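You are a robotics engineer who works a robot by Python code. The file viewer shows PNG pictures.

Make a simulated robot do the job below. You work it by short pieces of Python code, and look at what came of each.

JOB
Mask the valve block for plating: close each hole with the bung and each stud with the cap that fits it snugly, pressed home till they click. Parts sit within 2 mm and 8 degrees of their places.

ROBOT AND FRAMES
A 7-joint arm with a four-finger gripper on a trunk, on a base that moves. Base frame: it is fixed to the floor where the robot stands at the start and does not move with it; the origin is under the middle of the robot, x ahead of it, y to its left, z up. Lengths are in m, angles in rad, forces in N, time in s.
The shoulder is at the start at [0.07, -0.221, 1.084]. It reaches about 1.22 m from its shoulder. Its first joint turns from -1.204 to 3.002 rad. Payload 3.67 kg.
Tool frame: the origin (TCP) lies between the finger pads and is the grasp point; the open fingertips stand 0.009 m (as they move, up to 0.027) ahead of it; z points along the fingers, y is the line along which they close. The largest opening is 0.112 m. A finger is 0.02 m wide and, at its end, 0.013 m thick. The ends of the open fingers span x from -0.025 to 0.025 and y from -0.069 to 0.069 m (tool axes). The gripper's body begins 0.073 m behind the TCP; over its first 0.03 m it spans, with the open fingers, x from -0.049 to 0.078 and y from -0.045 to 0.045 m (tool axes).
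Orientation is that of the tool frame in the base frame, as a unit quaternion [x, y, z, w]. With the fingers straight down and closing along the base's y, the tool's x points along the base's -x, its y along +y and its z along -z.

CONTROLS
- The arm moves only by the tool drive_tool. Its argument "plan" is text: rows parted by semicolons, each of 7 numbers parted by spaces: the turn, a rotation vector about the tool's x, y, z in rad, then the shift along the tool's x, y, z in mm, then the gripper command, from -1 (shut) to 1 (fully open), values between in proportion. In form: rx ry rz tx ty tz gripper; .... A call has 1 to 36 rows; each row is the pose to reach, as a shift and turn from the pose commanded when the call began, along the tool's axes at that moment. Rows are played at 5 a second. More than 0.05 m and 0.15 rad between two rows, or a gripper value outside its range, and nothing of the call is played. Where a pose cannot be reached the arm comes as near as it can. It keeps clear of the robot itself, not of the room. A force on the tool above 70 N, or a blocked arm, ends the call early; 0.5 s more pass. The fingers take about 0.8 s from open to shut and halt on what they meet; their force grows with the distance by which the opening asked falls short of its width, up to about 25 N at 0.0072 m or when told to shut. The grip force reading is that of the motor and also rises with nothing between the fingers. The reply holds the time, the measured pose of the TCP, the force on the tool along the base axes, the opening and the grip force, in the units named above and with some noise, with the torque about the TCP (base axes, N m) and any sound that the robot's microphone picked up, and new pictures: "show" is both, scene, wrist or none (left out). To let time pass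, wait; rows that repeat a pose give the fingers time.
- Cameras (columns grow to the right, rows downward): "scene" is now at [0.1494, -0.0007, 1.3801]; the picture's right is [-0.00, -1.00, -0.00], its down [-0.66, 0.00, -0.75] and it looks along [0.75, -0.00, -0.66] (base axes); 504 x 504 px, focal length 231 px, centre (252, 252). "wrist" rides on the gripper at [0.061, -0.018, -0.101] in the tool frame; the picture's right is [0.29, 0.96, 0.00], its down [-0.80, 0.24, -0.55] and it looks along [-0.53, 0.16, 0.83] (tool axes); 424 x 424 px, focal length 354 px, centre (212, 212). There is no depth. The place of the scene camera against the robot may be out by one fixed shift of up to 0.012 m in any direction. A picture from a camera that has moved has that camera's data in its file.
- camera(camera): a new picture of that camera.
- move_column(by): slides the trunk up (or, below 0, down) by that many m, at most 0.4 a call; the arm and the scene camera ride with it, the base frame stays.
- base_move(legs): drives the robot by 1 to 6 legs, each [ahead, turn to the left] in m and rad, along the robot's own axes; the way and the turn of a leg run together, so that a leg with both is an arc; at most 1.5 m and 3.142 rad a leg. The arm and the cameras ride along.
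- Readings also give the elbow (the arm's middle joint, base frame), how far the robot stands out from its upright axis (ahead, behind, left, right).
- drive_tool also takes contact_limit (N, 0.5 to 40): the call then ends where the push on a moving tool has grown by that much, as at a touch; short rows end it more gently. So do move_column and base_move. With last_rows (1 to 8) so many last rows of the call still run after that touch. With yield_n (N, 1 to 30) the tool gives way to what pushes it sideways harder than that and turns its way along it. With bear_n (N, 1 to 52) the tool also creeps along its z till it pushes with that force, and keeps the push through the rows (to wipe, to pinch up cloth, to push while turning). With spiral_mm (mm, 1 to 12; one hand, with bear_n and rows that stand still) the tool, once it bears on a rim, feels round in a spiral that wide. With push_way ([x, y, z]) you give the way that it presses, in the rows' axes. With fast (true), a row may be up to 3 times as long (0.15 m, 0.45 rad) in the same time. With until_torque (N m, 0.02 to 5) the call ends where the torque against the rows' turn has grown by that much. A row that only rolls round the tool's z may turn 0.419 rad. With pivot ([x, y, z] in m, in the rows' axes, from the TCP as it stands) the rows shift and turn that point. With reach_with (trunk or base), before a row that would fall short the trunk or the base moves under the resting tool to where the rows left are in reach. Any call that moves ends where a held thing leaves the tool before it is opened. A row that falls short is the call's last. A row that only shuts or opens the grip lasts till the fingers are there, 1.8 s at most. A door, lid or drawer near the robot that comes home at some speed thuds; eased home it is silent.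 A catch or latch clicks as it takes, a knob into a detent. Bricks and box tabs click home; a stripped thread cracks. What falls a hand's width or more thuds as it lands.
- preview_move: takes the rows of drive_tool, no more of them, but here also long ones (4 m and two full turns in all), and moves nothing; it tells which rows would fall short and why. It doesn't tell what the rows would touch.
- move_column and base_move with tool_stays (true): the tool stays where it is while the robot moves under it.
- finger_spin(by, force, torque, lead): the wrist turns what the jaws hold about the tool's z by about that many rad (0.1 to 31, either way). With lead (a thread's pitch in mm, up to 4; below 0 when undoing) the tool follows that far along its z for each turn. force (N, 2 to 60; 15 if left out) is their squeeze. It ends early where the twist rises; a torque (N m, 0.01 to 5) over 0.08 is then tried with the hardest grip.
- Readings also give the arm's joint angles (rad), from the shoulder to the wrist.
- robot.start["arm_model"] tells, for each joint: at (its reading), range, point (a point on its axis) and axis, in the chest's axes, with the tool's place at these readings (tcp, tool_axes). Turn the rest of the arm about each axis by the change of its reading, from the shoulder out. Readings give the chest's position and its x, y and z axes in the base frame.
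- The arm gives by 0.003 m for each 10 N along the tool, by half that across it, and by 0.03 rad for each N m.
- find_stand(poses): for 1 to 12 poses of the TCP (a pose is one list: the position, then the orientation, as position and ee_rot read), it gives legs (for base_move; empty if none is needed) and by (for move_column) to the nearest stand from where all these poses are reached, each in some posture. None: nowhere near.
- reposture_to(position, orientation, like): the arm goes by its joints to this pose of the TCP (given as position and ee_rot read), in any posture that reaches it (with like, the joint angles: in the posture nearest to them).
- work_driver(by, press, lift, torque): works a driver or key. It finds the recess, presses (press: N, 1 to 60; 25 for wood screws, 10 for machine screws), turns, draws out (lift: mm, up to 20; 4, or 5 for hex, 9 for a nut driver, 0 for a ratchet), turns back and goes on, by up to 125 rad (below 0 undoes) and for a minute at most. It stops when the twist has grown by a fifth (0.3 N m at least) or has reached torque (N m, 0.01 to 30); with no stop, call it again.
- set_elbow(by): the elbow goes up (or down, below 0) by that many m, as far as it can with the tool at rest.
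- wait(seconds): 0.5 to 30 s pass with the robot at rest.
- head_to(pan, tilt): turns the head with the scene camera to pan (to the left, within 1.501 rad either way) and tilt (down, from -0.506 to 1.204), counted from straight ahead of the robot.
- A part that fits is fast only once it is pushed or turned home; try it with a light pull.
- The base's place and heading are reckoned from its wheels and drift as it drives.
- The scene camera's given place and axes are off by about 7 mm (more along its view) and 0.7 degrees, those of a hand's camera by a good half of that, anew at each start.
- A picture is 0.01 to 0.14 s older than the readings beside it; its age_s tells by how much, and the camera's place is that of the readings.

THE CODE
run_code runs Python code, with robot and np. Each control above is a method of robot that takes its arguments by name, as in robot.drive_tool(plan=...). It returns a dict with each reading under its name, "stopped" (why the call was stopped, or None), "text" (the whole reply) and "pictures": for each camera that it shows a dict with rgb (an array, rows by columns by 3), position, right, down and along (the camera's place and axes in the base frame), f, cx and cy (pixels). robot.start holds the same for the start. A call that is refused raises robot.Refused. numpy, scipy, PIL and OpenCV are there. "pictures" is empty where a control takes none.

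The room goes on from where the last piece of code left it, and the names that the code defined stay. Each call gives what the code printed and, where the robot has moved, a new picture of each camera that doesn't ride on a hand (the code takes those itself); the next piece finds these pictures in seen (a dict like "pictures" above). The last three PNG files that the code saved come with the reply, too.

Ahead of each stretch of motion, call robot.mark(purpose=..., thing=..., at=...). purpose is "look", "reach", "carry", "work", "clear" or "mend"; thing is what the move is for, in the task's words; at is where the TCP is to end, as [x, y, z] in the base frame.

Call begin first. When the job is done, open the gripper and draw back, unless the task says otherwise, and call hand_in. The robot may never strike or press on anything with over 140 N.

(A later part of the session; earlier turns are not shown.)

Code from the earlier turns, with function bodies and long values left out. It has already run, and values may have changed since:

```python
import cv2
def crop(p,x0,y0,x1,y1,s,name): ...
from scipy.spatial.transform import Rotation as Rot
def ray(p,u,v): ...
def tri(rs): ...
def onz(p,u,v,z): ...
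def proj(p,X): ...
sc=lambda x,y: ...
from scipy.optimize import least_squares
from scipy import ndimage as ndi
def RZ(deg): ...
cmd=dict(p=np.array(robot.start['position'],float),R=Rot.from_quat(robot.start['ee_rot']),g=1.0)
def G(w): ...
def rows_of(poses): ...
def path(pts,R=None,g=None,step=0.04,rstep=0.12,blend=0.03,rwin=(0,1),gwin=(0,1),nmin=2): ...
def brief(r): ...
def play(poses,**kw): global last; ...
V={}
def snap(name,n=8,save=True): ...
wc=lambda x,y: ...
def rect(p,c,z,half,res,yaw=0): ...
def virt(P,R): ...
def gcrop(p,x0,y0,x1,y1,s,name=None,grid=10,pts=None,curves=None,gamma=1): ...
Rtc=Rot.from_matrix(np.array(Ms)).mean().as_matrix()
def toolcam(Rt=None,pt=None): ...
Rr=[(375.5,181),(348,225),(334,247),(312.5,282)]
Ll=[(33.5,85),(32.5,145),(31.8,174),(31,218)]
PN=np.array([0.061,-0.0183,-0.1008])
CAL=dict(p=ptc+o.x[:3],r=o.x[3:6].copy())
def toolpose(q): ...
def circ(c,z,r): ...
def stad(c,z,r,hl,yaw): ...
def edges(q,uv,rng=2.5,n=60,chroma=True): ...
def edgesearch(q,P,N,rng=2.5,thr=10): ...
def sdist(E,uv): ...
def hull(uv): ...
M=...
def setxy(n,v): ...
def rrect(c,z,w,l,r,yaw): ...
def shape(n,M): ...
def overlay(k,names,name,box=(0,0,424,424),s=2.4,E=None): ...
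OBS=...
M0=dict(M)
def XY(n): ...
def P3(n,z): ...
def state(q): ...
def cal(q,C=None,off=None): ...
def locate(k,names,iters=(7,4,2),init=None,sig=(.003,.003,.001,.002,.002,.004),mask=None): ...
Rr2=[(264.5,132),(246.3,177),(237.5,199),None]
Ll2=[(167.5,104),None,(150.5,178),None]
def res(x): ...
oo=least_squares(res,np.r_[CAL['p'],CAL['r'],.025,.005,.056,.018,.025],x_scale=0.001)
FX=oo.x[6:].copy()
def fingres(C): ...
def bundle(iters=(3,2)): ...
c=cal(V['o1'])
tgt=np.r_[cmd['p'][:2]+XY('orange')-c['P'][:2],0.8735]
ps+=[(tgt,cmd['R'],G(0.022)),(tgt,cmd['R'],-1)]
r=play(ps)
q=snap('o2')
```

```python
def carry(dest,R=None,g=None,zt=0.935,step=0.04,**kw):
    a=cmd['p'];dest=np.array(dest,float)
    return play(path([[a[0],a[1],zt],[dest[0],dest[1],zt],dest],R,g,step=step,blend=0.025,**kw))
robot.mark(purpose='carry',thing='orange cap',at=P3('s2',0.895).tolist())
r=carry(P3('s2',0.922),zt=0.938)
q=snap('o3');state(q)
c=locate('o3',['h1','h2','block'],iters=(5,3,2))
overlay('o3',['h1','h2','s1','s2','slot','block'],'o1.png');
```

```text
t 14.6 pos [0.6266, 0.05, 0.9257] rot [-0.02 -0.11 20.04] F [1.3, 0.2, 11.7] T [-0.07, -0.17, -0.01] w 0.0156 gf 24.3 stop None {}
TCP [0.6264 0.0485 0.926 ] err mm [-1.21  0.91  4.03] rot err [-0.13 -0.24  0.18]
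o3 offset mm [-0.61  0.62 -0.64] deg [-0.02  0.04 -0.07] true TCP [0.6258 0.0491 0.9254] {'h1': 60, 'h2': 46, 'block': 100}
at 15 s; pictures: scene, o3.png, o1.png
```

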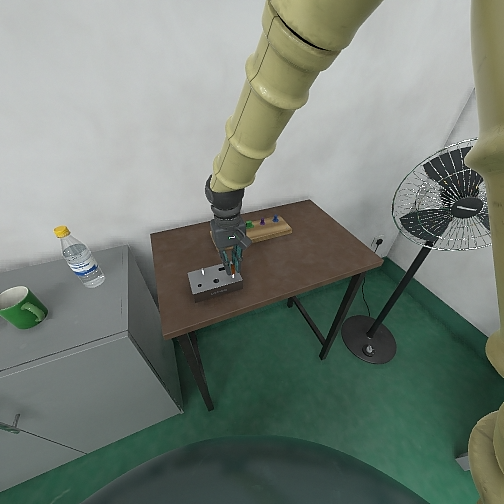

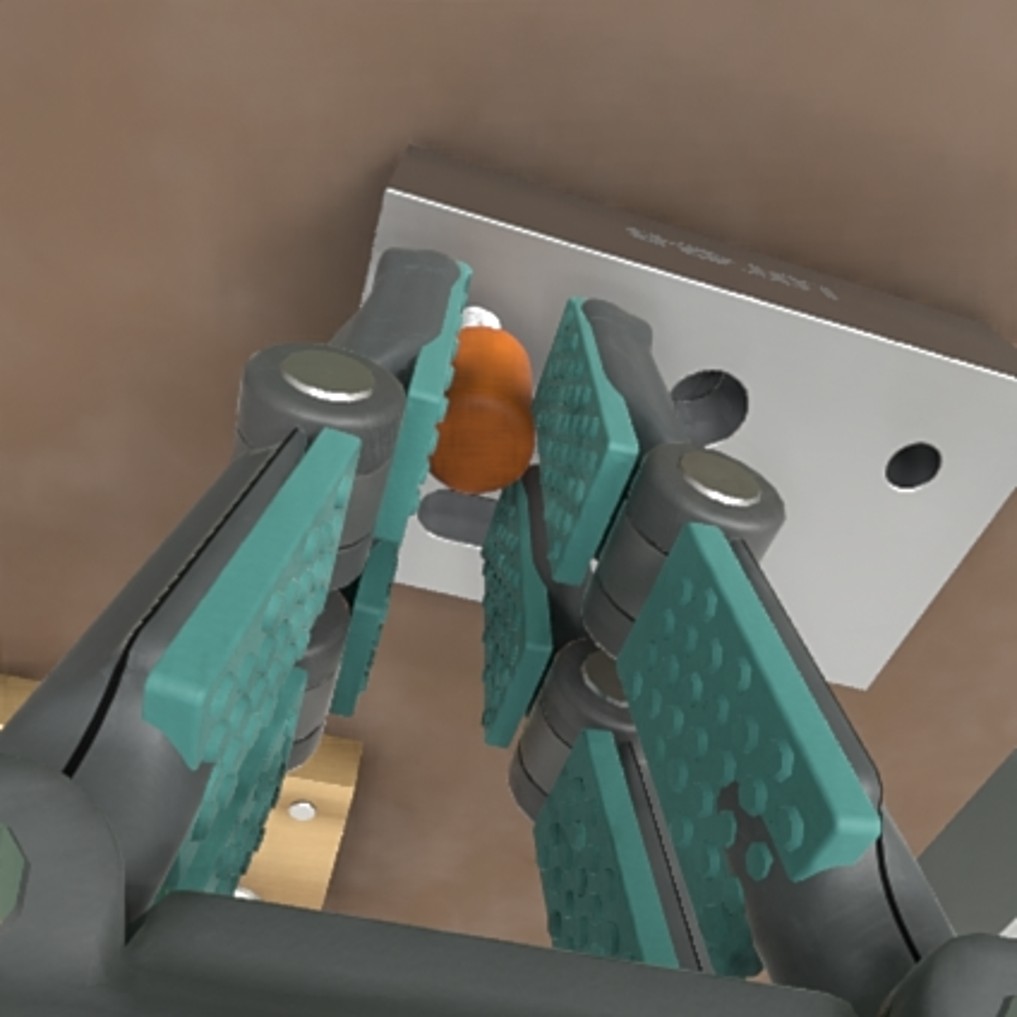

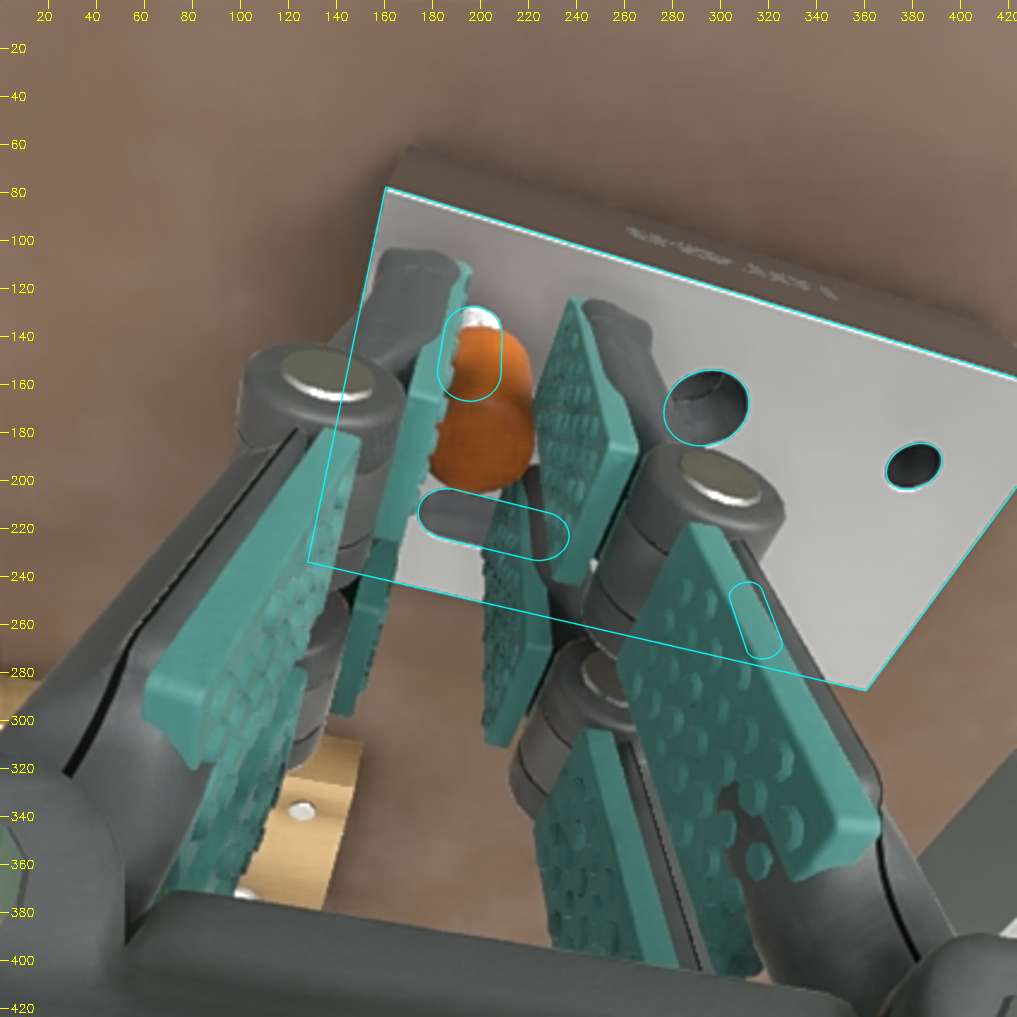

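```python
def TC(): return toolcam(Rot.from_rotvec(CAL['r']).as_matrix()@Rtc,CAL['p'])
def colmask(q,n):
    h=cv2.cvtColor(q['rgb'],cv2.COLOR_RGB2HSV).astype(int);H,S,Vv=h[...,0],h[...,1],h[...,2]
    return dict(orange=(H>5)&(H<20)&(S>160),yellow=(H>19)&(H<33)&(S>170),red=((H<6)|(H>172))&(S>140),blue=(H>100)&(H<120)&(S>120),green=(H>55)&(H<75)&(S>110),teal=(H>76)&(H<95)&(S>55))[n]
def capshape(n,x):
    r=M['r_'+n];h=M['hc'];S=np.vstack([circ((0,0),0,r),circ((0,0),-h+.001,r),circ((0,0),-h,r-.001)])
    return Rot.from_rotvec([x[3],x[4],0]).apply(S)+x[:3]
def inhand(k,n,z0,fn=capshape,iters=(6,3,2),name='c1.png',sig=(.001,.001,.01,.02,.02)):
    q=V[k];x0=np.array([0,0,z0,0,0.]);x=x0.copy();tc=TC();bad=ndi.binary_dilation(colmask(q,'teal'),iterations=2);good=ndi.binary_dilation(colmask(q,n),iterations=3)&~ndi.binary_erosion(colmask(q,n),iterations=3)
    for rng in iters:
        E=edges(q,proj(tc,fn(n,x)),rng,n=100);i,j=E[:,1].astype(int),E[:,0].astype(int);E=E[~bad[i,j]&good[i,j]]
        def f(x):
            e=sdist(E,proj(tc,fn(n,x)))/(0.25*rng);return np.r_[np.sign(e)*np.sqrt(np.log1p(e*e)),(x-x0)/sig]
        x=least_squares(f,x,x_scale=[.001]*3+[.03]*2).x
    print(k,n,'in tool mm',(x[:3]*1000).round(2),'tilt',np.degrees(x[3:]).round(1),len(E))
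    gcrop(q,150,100,260,240,7,name,curves=[hull(proj(tc,fn(n,x)))],pts=E);return x
x2=inhand('o2','orange',0.036,name='c2.png');x3=inhand('o3','orange',0.046)
c=cal(V['o3']);mouth=c['P']+c['Rt'].apply(x3[:3]);print('mouth - stud top',(mouth-P3('s2',M['zb']+M['hs']))*1000)
sp=[robot.camera(camera='scene')['pictures']['scene'] for i in range(8)]
gcrop(np.mean([s['rgb'] for s in sp],0).astype(np.uint8),180,200,310,310,8,'a.png');
```

```text
o2 orange in tool mm [ 0.48  0.04 33.3 ] tilt [-0.4  0.5] 52
o3 orange in tool mm [-0.04  0.07 46.48] tilt [0. 1.] 49
mouth - stud top [-1.6454  1.4885  0.8052]
at 15 s; pictures: c2.png, c1.png, a.png
```

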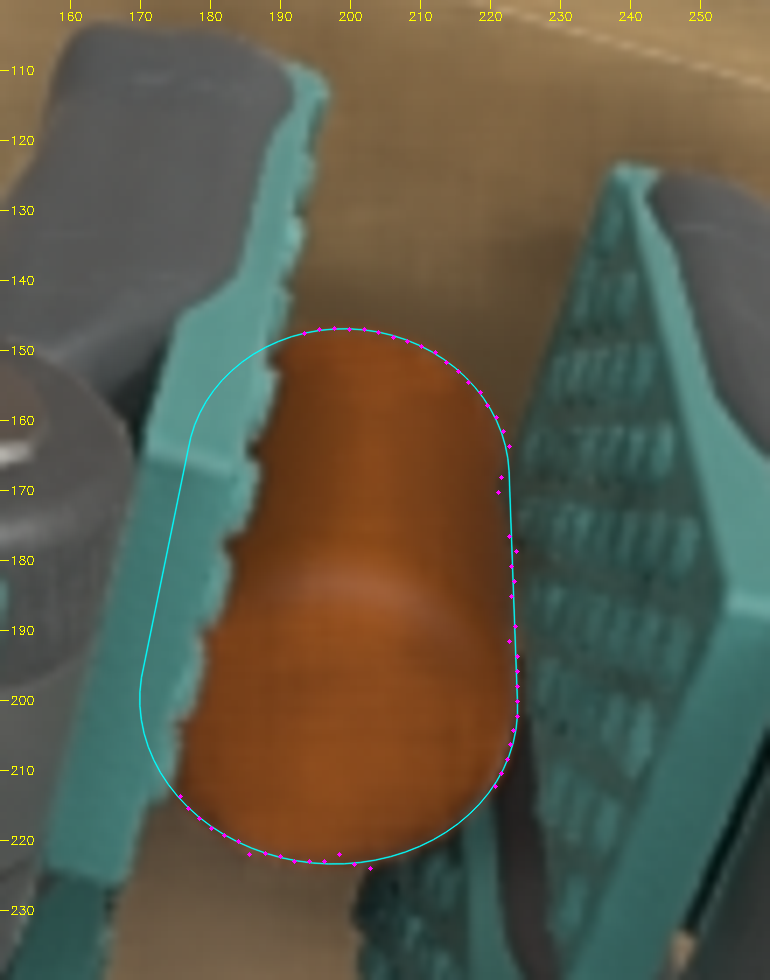

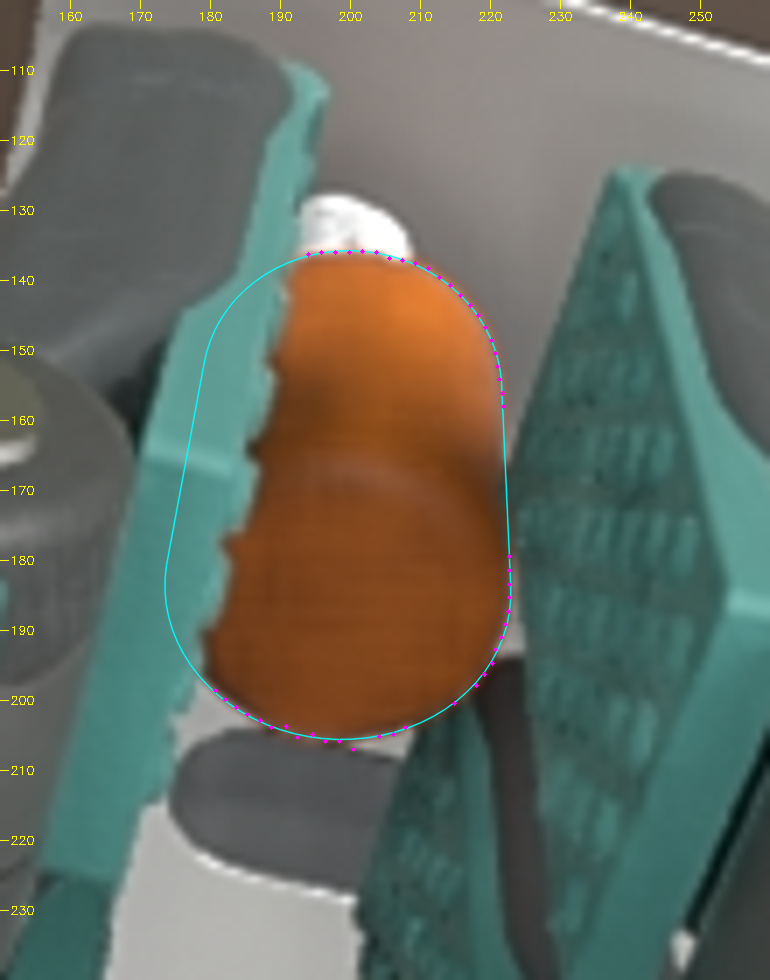

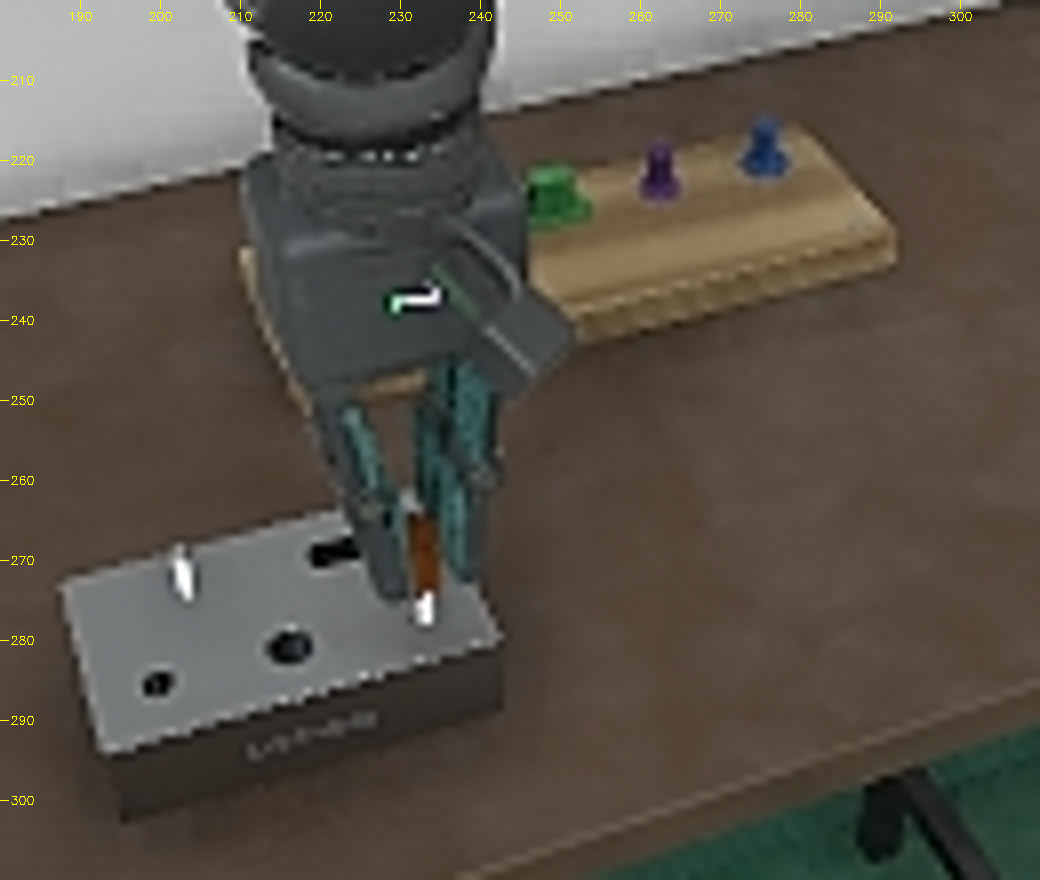

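```python
robot.mark(purpose='carry',thing='orange cap',at=P3('s2',0.905).tolist())
t1=cmd['p']+[0.0005,-0.0005,0.0035];t2=cmd['p']+[0.0016,-0.0015,0.0035]
r=play([(t1,cmd['R'],-1),(t2,cmd['R'],-1)])
def check(k,n,tgt,z0,feats,fn=capshape,ztop=None):
    q=snap(k,save=False);state(q)
    mask=~ndi.binary_dilation(colmask(q,'teal')|colmask(q,n),iterations=3)
    c=locate(k,feats,iters=(5,3,2),mask=mask)
    overlay(k,['h1','h2','s1','s2','slot','block'],'o1.png')
    x=inhand(k,n,z0,fn)
    ztop=M['zb']+(M['hs'] if tgt in('s1','s2') else 0)
    d=c['P']+c['Rt'].apply(x[:3])-P3(tgt,ztop);print('part ref - target top, mm',(d*1000).round(2));return c,x,d
c,x,d=check('o4','orange','s2',0.046,['h1','h2','block'])
```

```text
t 15.3 pos [0.6279, 0.0481, 0.9257] rot [ 0.15  0.21 20.17] F [-1.3, 2.0, 1.3] T [0.07, 0.03, 0.02] w 0.0156 gf 25.0 stop None {}
TCP [0.6282 0.0474 0.925 ] err mm [-0.99  1.27 -0.45] rot err [0.01 0.18 0.08]
o4 offset mm [-0.68 -0.38 -0.55] deg [-0.04  0.02  0.08] true TCP [0.6275 0.047  0.9245] {'h1': 60, 'h2': 50, 'block': 88}
o4 orange in tool mm [-0.12  0.07 46.57] tilt [0.1 0.9] 51
part ref - target top, mm [-0.14 -0.52 -0.17]
at 15 s; pictures: scene, o1.png, c1.png
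```

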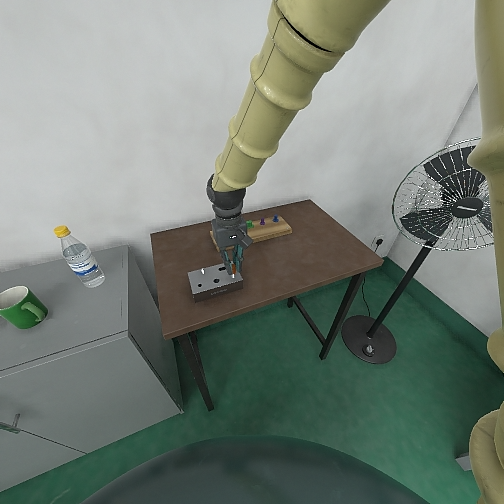

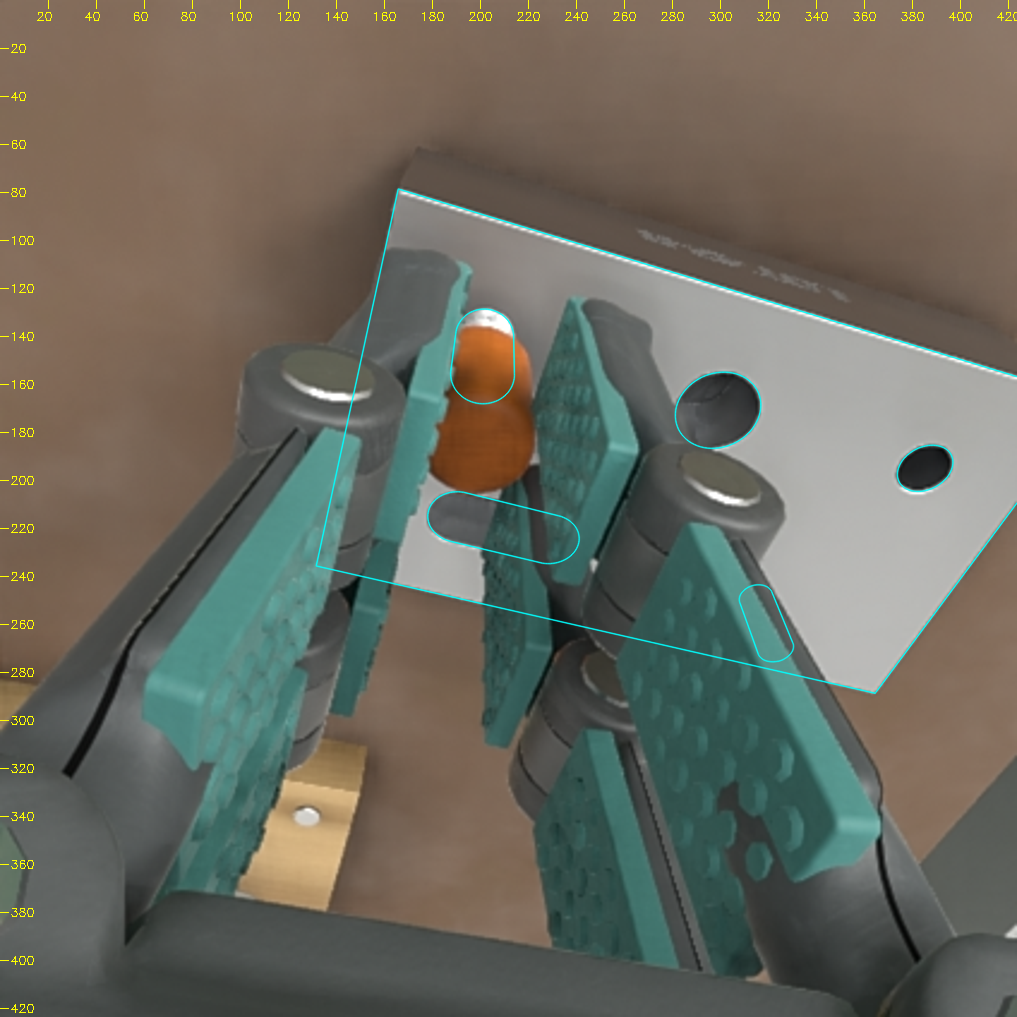

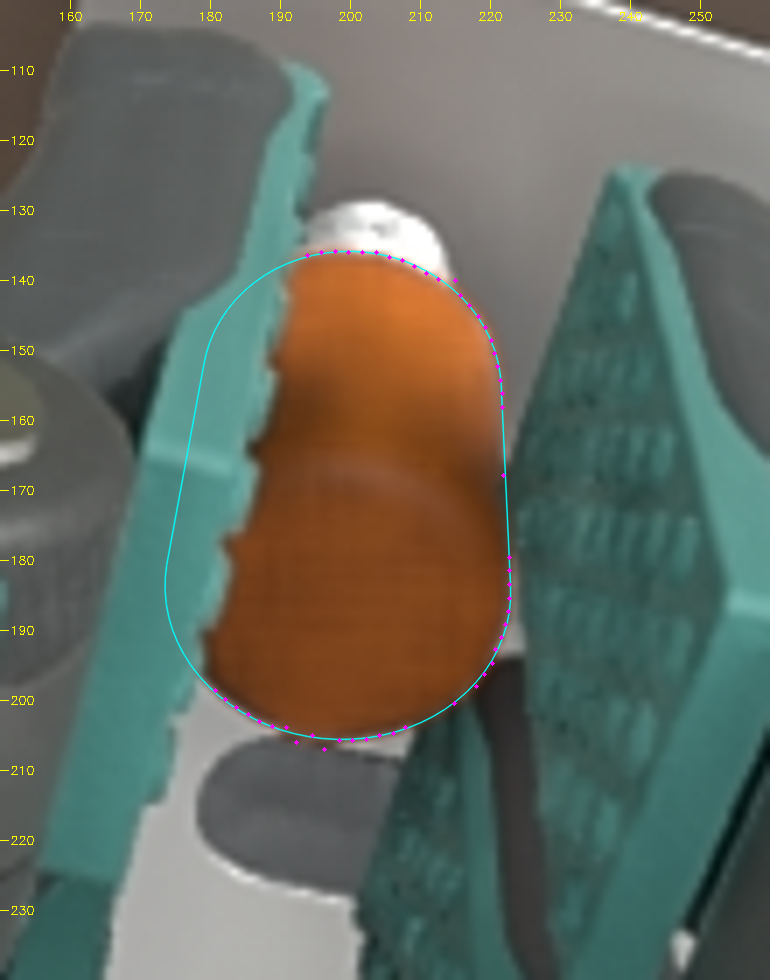

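```python
robot.mark(purpose='work',thing='orange cap',at=P3('s2',0.905).tolist())
a=cmd['p']+[-0.0003,0.0005,0]
ps=[(np.r_[a[:2],z],cmd['R'],-1) for z in [0.9235,0.921,0.918,0.914,0.910,0.906,0.903,0.9005]]
r=play(ps,contact_limit=24);print(r['text'])
c,x,d=check('o5','orange','s2',0.045,['h1','h2','block'])
```

```text
t 17.1 pos [0.6267, 0.0485, 0.9068] rot [ 0.27  0.19 20.17] F [-3.6, -1.1, 14.3] T [0.02, 0.04, -0.01] w 0.0156 gf 24.7 stop None {'heard': 'snap'}
time: 17.1
position: [0.6267, 0.0485, 0.9068]
ee_rot: [-0.175, 0.984, 0.002, -0.002]
wrist_force: [-3.6, -1.1, 14.3]
torque: [0.02, 0.04, -0.01]
width: 0.0156
grasp_force: 24.7
joint angles: [2.571, -0.154, 0.449, 1.951, -0.199, -0.625, 0.267]
elbow: [0.3742, -0.126, 1.4986]
joints allow a turn about the tool's z of: [0.349, -4.014]
trunk travel left (down, up): [-0.532, 0.308]
robot x, y, heading: [-0.0003, 0.0019, -0.0]
stands out: [0.699, 0.28, 0.3, 0.3]
chest position: [-0.001, 0.0009, 1.0854]
chest axes: [[1.0, 0.0, 0.0008], [0.0, 1.0, 0.0003], [-0.0008, -0.0003, 1.0]]
head pan, tilt: [-0.002, 0.723]
heard: snap
TCP [0.628  0.0465 0.9058] err mm [-0.92 -0.06  5.32] rot err [0.01 0.21 0.06]
o5 offset mm [-0.78  0.88  0.49] deg [ 0.03 -0.    0.08] true TCP [0.6272 0.0474 0.9063] {'h1': 60, 'h2': 47, 'block': 80}
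o5 orange in tool mm [ 0.18  0.03 46.  ] tilt [-0.   0.8] 51
part ref - target top, mm [ -0.74  -0.17 -17.79]
at 17 s; pictures: scene, o1.png, c1.png
```

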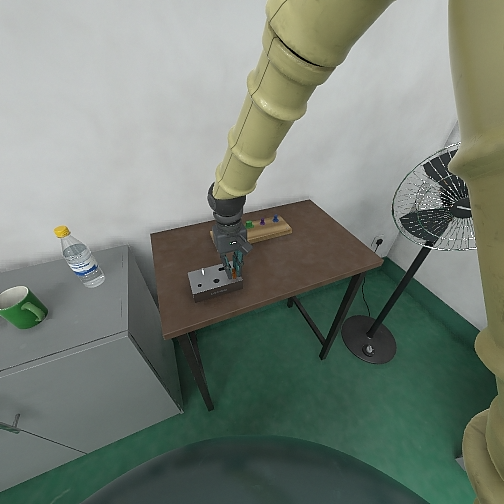

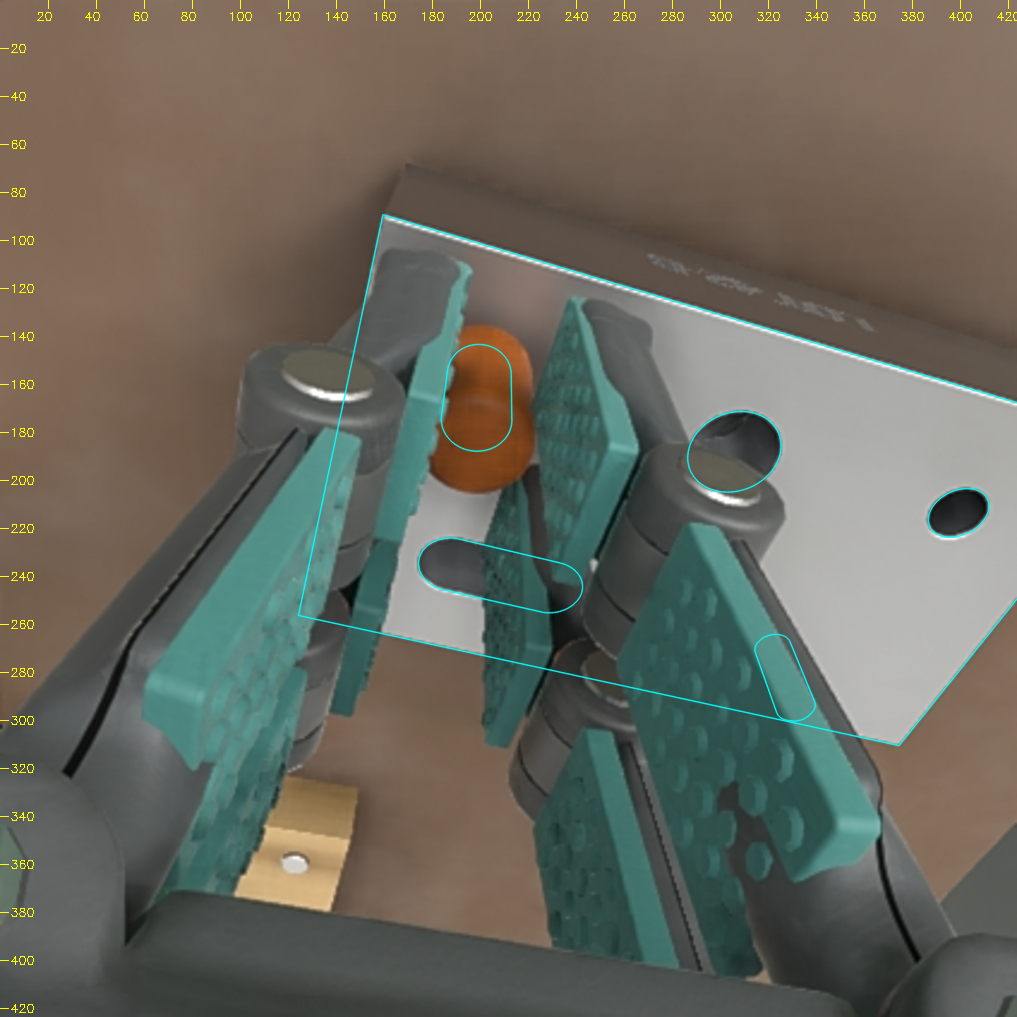

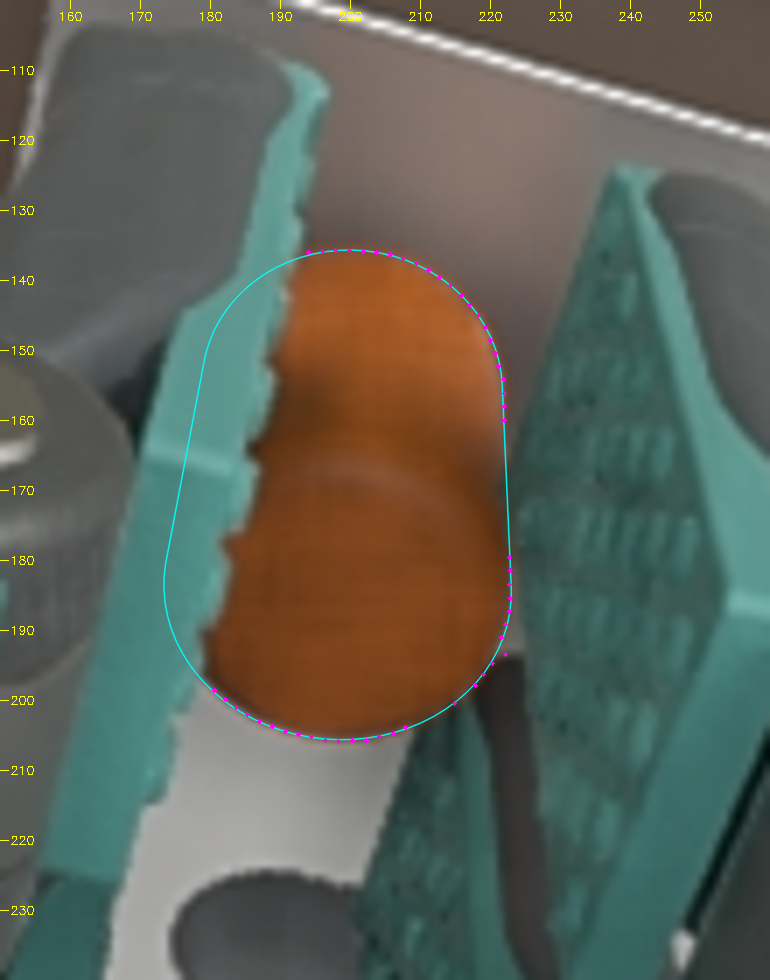

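```python
a=cmd['p']+[-0.0005,0,0]
r=play([(np.r_[a[:2],0.8985],cmd['R'],-1)])
c,x,d=check('o6','orange','s2',0.046,['h1','h2','block'])
r=play([(np.r_[a[:2],z],cmd['R'],-1) for z in [0.903,0.907]])
c,x,d=check('o7','orange','s2',0.046,['h1','h2','block'])
```

```text
t 17.4 pos [0.6267, 0.0485, 0.9068] rot [ 0.13  0.09 20.15] F [-0.7, -0.8, 20.0] T [0.01, 0.03, -0.02] w 0.0156 gf 24.7 stop None {}
TCP [0.6279 0.0465 0.9058] err mm [-0.43 -0.06  7.27] rot err [0.01 0.16 0.05]
o6 offset mm [-0.79  0.91  0.52] deg [0.03 0.01 0.08] true TCP [0.6272 0.0474 0.9063] {'h1': 60, 'h2': 47, 'block': 80}
o6 orange in tool mm [ 0.14  0.06 46.09] tilt [-0.1  0.8] 50
part ref - target top, mm [ -0.71  -0.11 -17.92]
t 18.0 pos [0.6267, 0.0485, 0.9069] rot [ 0.27  0.19 20.17] F [-3.6, 3.4, 0.1] T [0.12, 0.01, 0.02] w 0.0156 gf 25.2 stop None {}
TCP [0.628  0.0466 0.9058] err mm [-0.4  -0.03 -1.21] rot err [0.02 0.25 0.08]
o7 offset mm [-0.75  0.84  0.45] deg [ 0.03 -0.    0.07] true TCP [0.6272 0.0474 0.9062] {'h1': 60, 'h2': 46, 'block': 79}
o7 orange in tool mm [ 0.08  0.07 46.28] tilt [0.  1.1] 52
part ref - target top, mm [ -0.65  -0.12 -18.14]
at 18 s; pictures: scene, o1.png, c1.png
```

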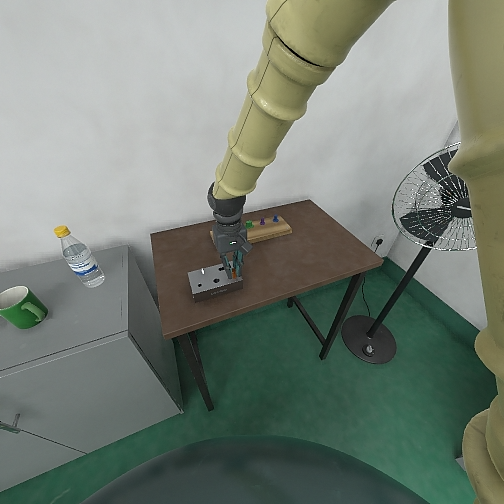

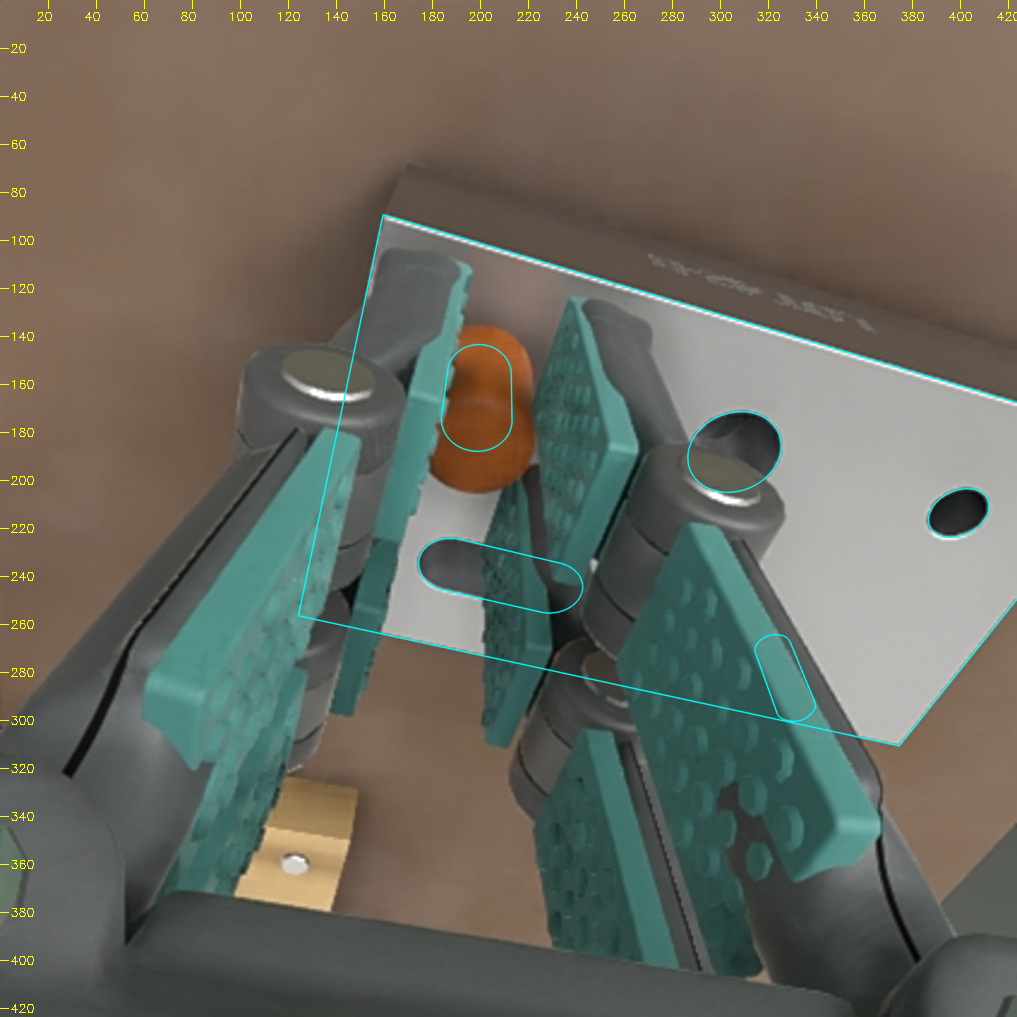

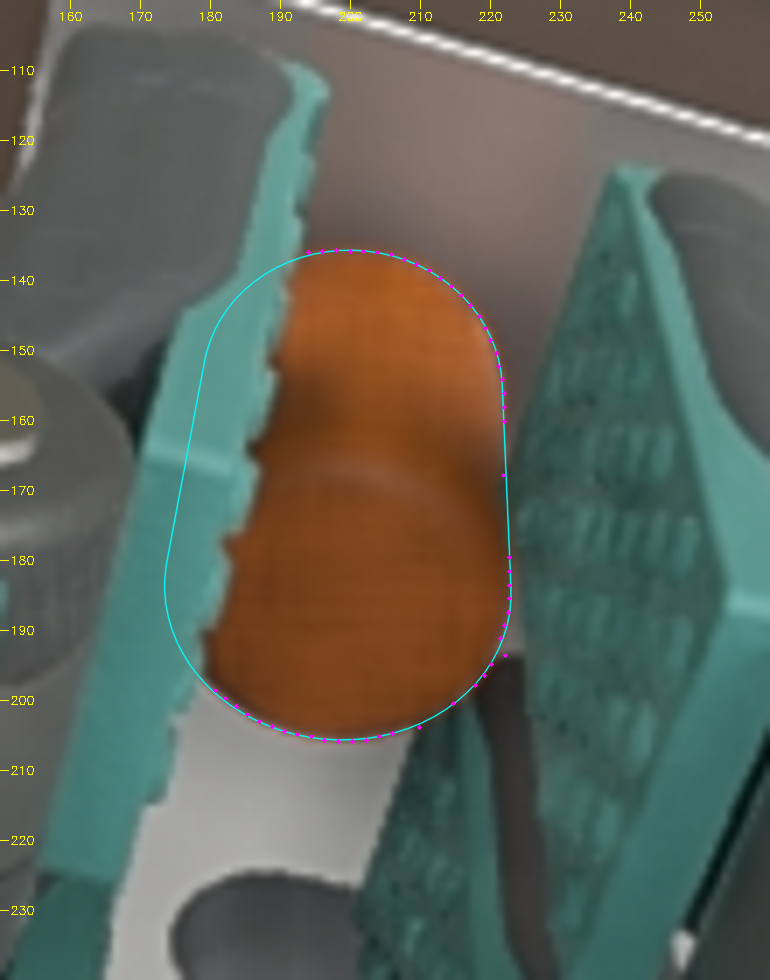

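```python
r=play([(cmd['p']+[-0.0004,0.0004,0.002],cmd['R'],-1)])
c,x,d=check('o8','orange','s2',0.046,['h1','h2','block'])
```

```text
t 18.4 pos [0.6267, 0.0485, 0.9069] rot [ 0.15  0.21 20.17] F [-0.8, 1.4, -6.0] T [0.08, 0.03, -0.01] w 0.0156 gf 24.0 stop None {}
TCP [0.628  0.0465 0.9058] err mm [-0.01 -0.44 -3.15] rot err [-0.06  0.24  0.1 ]
o8 offset mm [-0.74  0.88  0.43] deg [ 0.04 -0.01  0.08] true TCP [0.6272 0.0474 0.9063] {'h1': 60, 'h2': 46, 'block': 79}
o8 orange in tool mm [ 0.11  0.08 46.17] tilt [-0.1  0.8] 51
part ref - target top, mm [ -0.67  -0.14 -17.99]
at 18 s; pictures: scene, o1.png, c1.png
```

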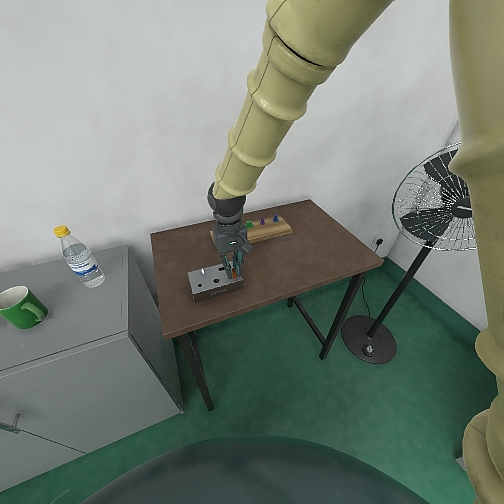

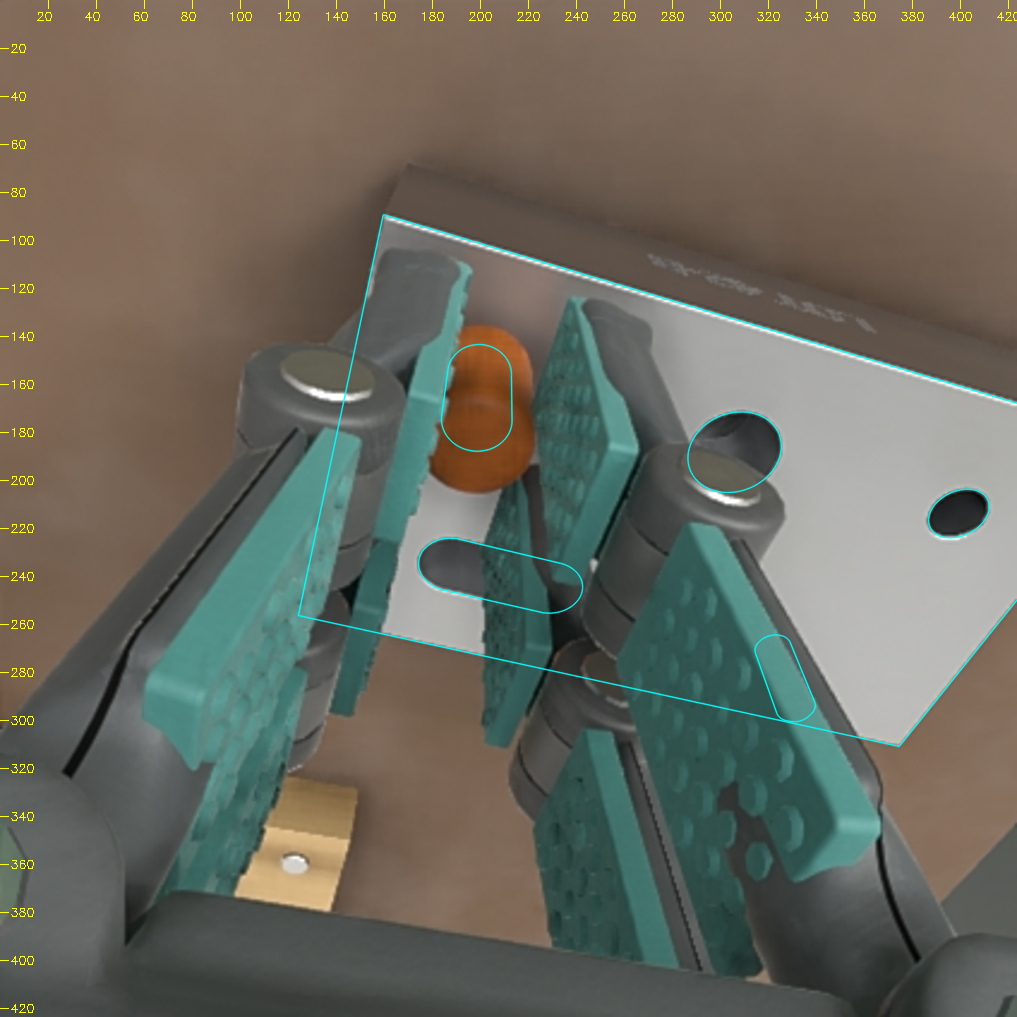

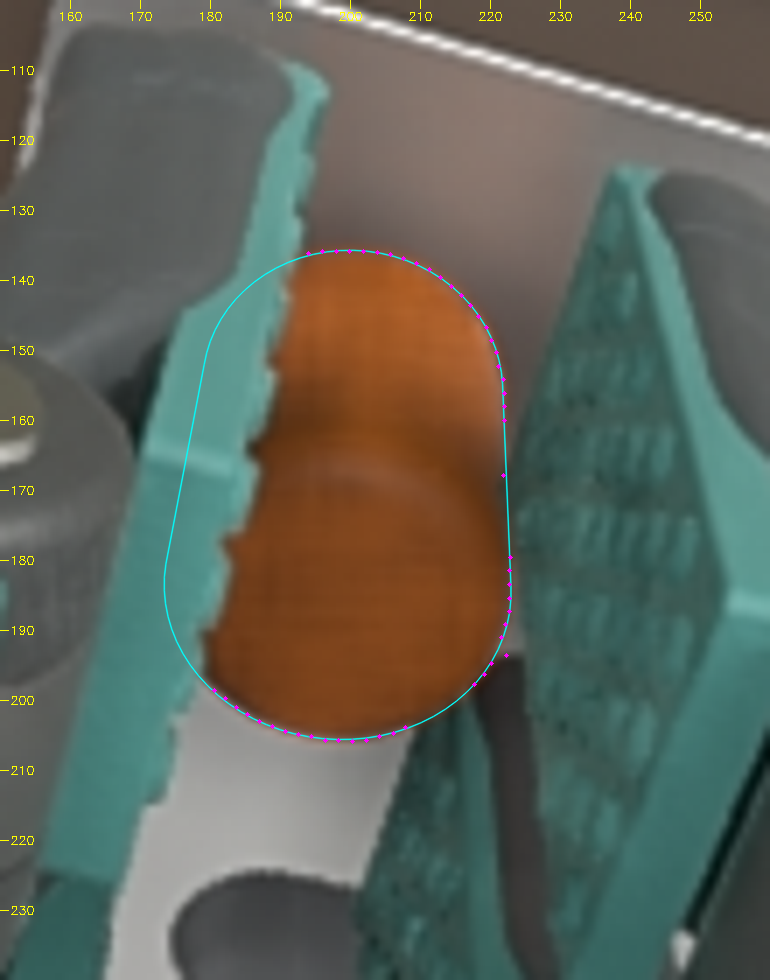

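```python
def release_and_go(thing,nxt,dest,R,w,zn,wopen=0.034,zt=0.935):
    a=cmd['p'].copy();a[2]=zn
    robot.mark(purpose='clear',thing=thing,at=a.tolist())
    play([(a,cmd['R'],G(wopen)),(a+[0,0,0.0005],cmd['R'],G(wopen))])
    robot.mark(purpose='reach',thing=nxt,at=list(map(float,dest)))
    return carry(dest,R,G(w),zt=zt,rwin=(0.1,0.9),gwin=(0.15,0.8))
r=release_and_go('orange cap','yellow cap',P3('yellow',0.899),RZ(20),0.034,0.907)
def look(k,names):
    q=snap(k,save=False);state(q)
    c=locate(k,names,iters=(6,3,2),mask=~ndi.binary_dilation(colmask(q,'teal'),iterations=3))
    overlay(k,names,'o1.png');print('part - TCP mm',((XY(names[0])-(c['P']+c['Rt'].apply([0,0,0.02]))[:2])*1000).round(2));return c
c=look('y1',['yellow','pink','white'])
sp=[robot.camera(camera='scene')['pictures']['scene'] for i in range(8)]
gcrop(np.mean([s['rgb'] for s in sp],0).astype(np.uint8),180,200,310,310,8,'a.png');
```

```text
t 19.1 pos [0.6271, 0.0476, 0.9085] rot [ 0.15  0.21 20.17] F [-0.3, 0.7, 0.3] T [-0.02, -0.01, 0.02] w 0.0341 gf 0.0 stop None {}
t 21.4 pos [0.8372, 0.0878, 0.8994] rot [ 0.13  0.09 20.17] F [1.1, 0.1, -0.4] T [0.0, 0.0, 0.0] w 0.0334 gf 0.0 stop None {}
TCP [0.8373 0.0848 0.8977] err mm [-0.32 -2.51 -1.33] rot err [-0.04  0.12  0.18]
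y1 offset mm [1.31 1.2  1.31] deg [-0.01  0.02 -0.09] true TCP [0.8386 0.086  0.899 ] {'yellow': 59, 'pink': 60, 'white': 53}
part - TCP mm [-0.94  1.32]
at 21 s; pictures: scene, o1.png, a.png
```

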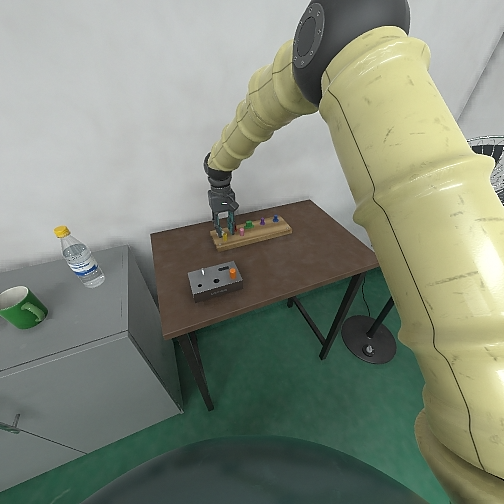

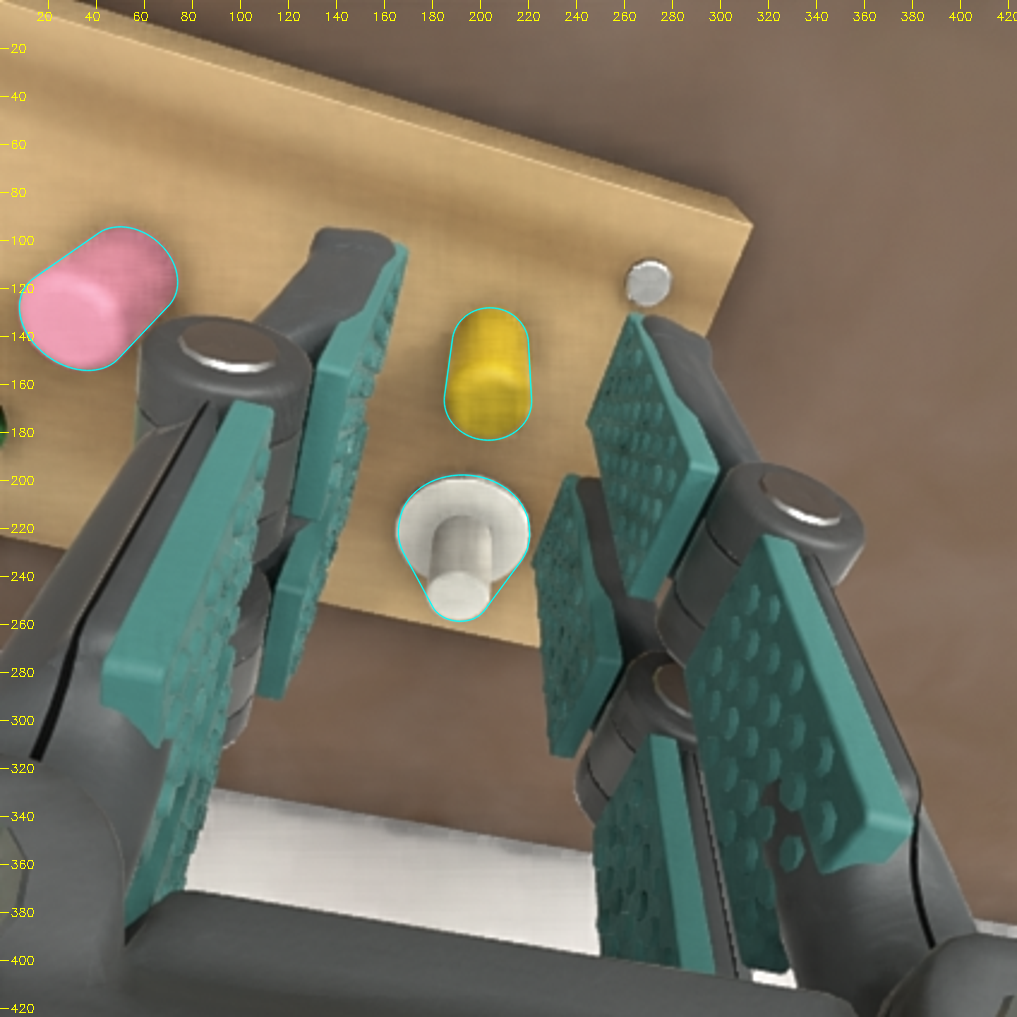

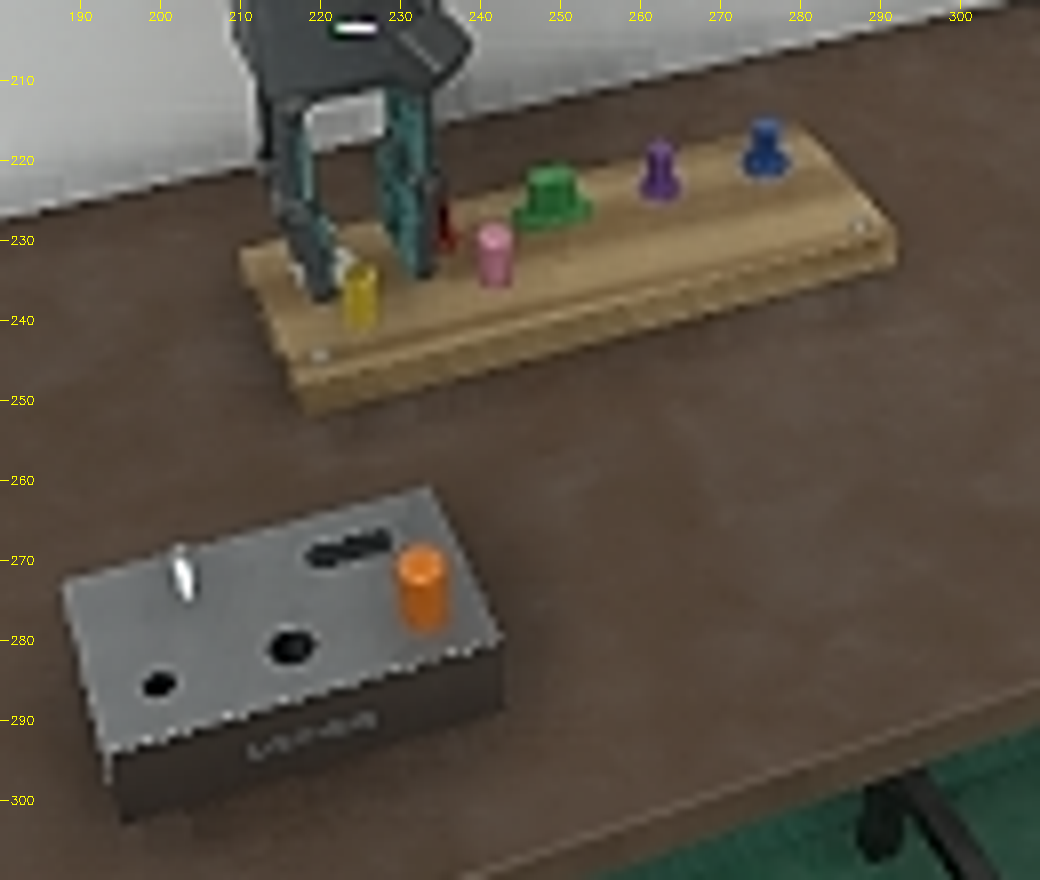

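```python
tgt=np.r_[cmd['p'][:2]+[-0.0003,0.0009],0.874]
robot.mark(purpose='reach',thing='yellow cap',at=tgt.tolist())
ps=path([tgt],g=G(0.026),step=0.008)
ps+=[(tgt,cmd['R'],G(0.019)),(tgt,cmd['R'],G(0.013)),(tgt,cmd['R'],-1)]
r=play(ps)
q=snap('y2',save=False);state(q);x=inhand('y2','yellow',0.036,name='c2.png')
robot.mark(purpose='carry',thing='yellow cap',at=P3('s1',0.895).tolist())
r=play(path([cmd['p']+[0,0,0.035]],step=0.015))
q=snap('y3');state(q);x=inhand('y3','yellow',0.036)
```

```text
t 23.5 pos [0.8357, 0.0881, 0.8739] rot [ 0.17  0.32 20.17] F [0.4, -0.7, 0.3] T [0.03, 0.03, -0.03] w 0.01 gf 24.2 stop None {}
TCP [0.8377 0.0869 0.8724] err mm [ 0.33 -1.25 -1.64] rot err [0.01 0.28 0.28]
y2 yellow in tool mm [ 0.75 -0.68 33.68] tilt [0.9 1.4] 40
t 24.7 pos [0.8371, 0.0894, 0.9086] rot [ 0.15  0.21 20.17] F [0.1, 0.2, 0.1] T [-0.01, 0.0, 0.0] w 0.01 gf 25.0 stop None {}
TCP [0.8368 0.089  0.9091] err mm [-0.55  0.86  0.11] rot err [-0.1   0.25  0.16]
y3 yellow in tool mm [ 0.07 -0.55 34.98] tilt [1.3 1.5] 45
at 25 s; pictures: scene, c2.png, y3.png, c1.png
```

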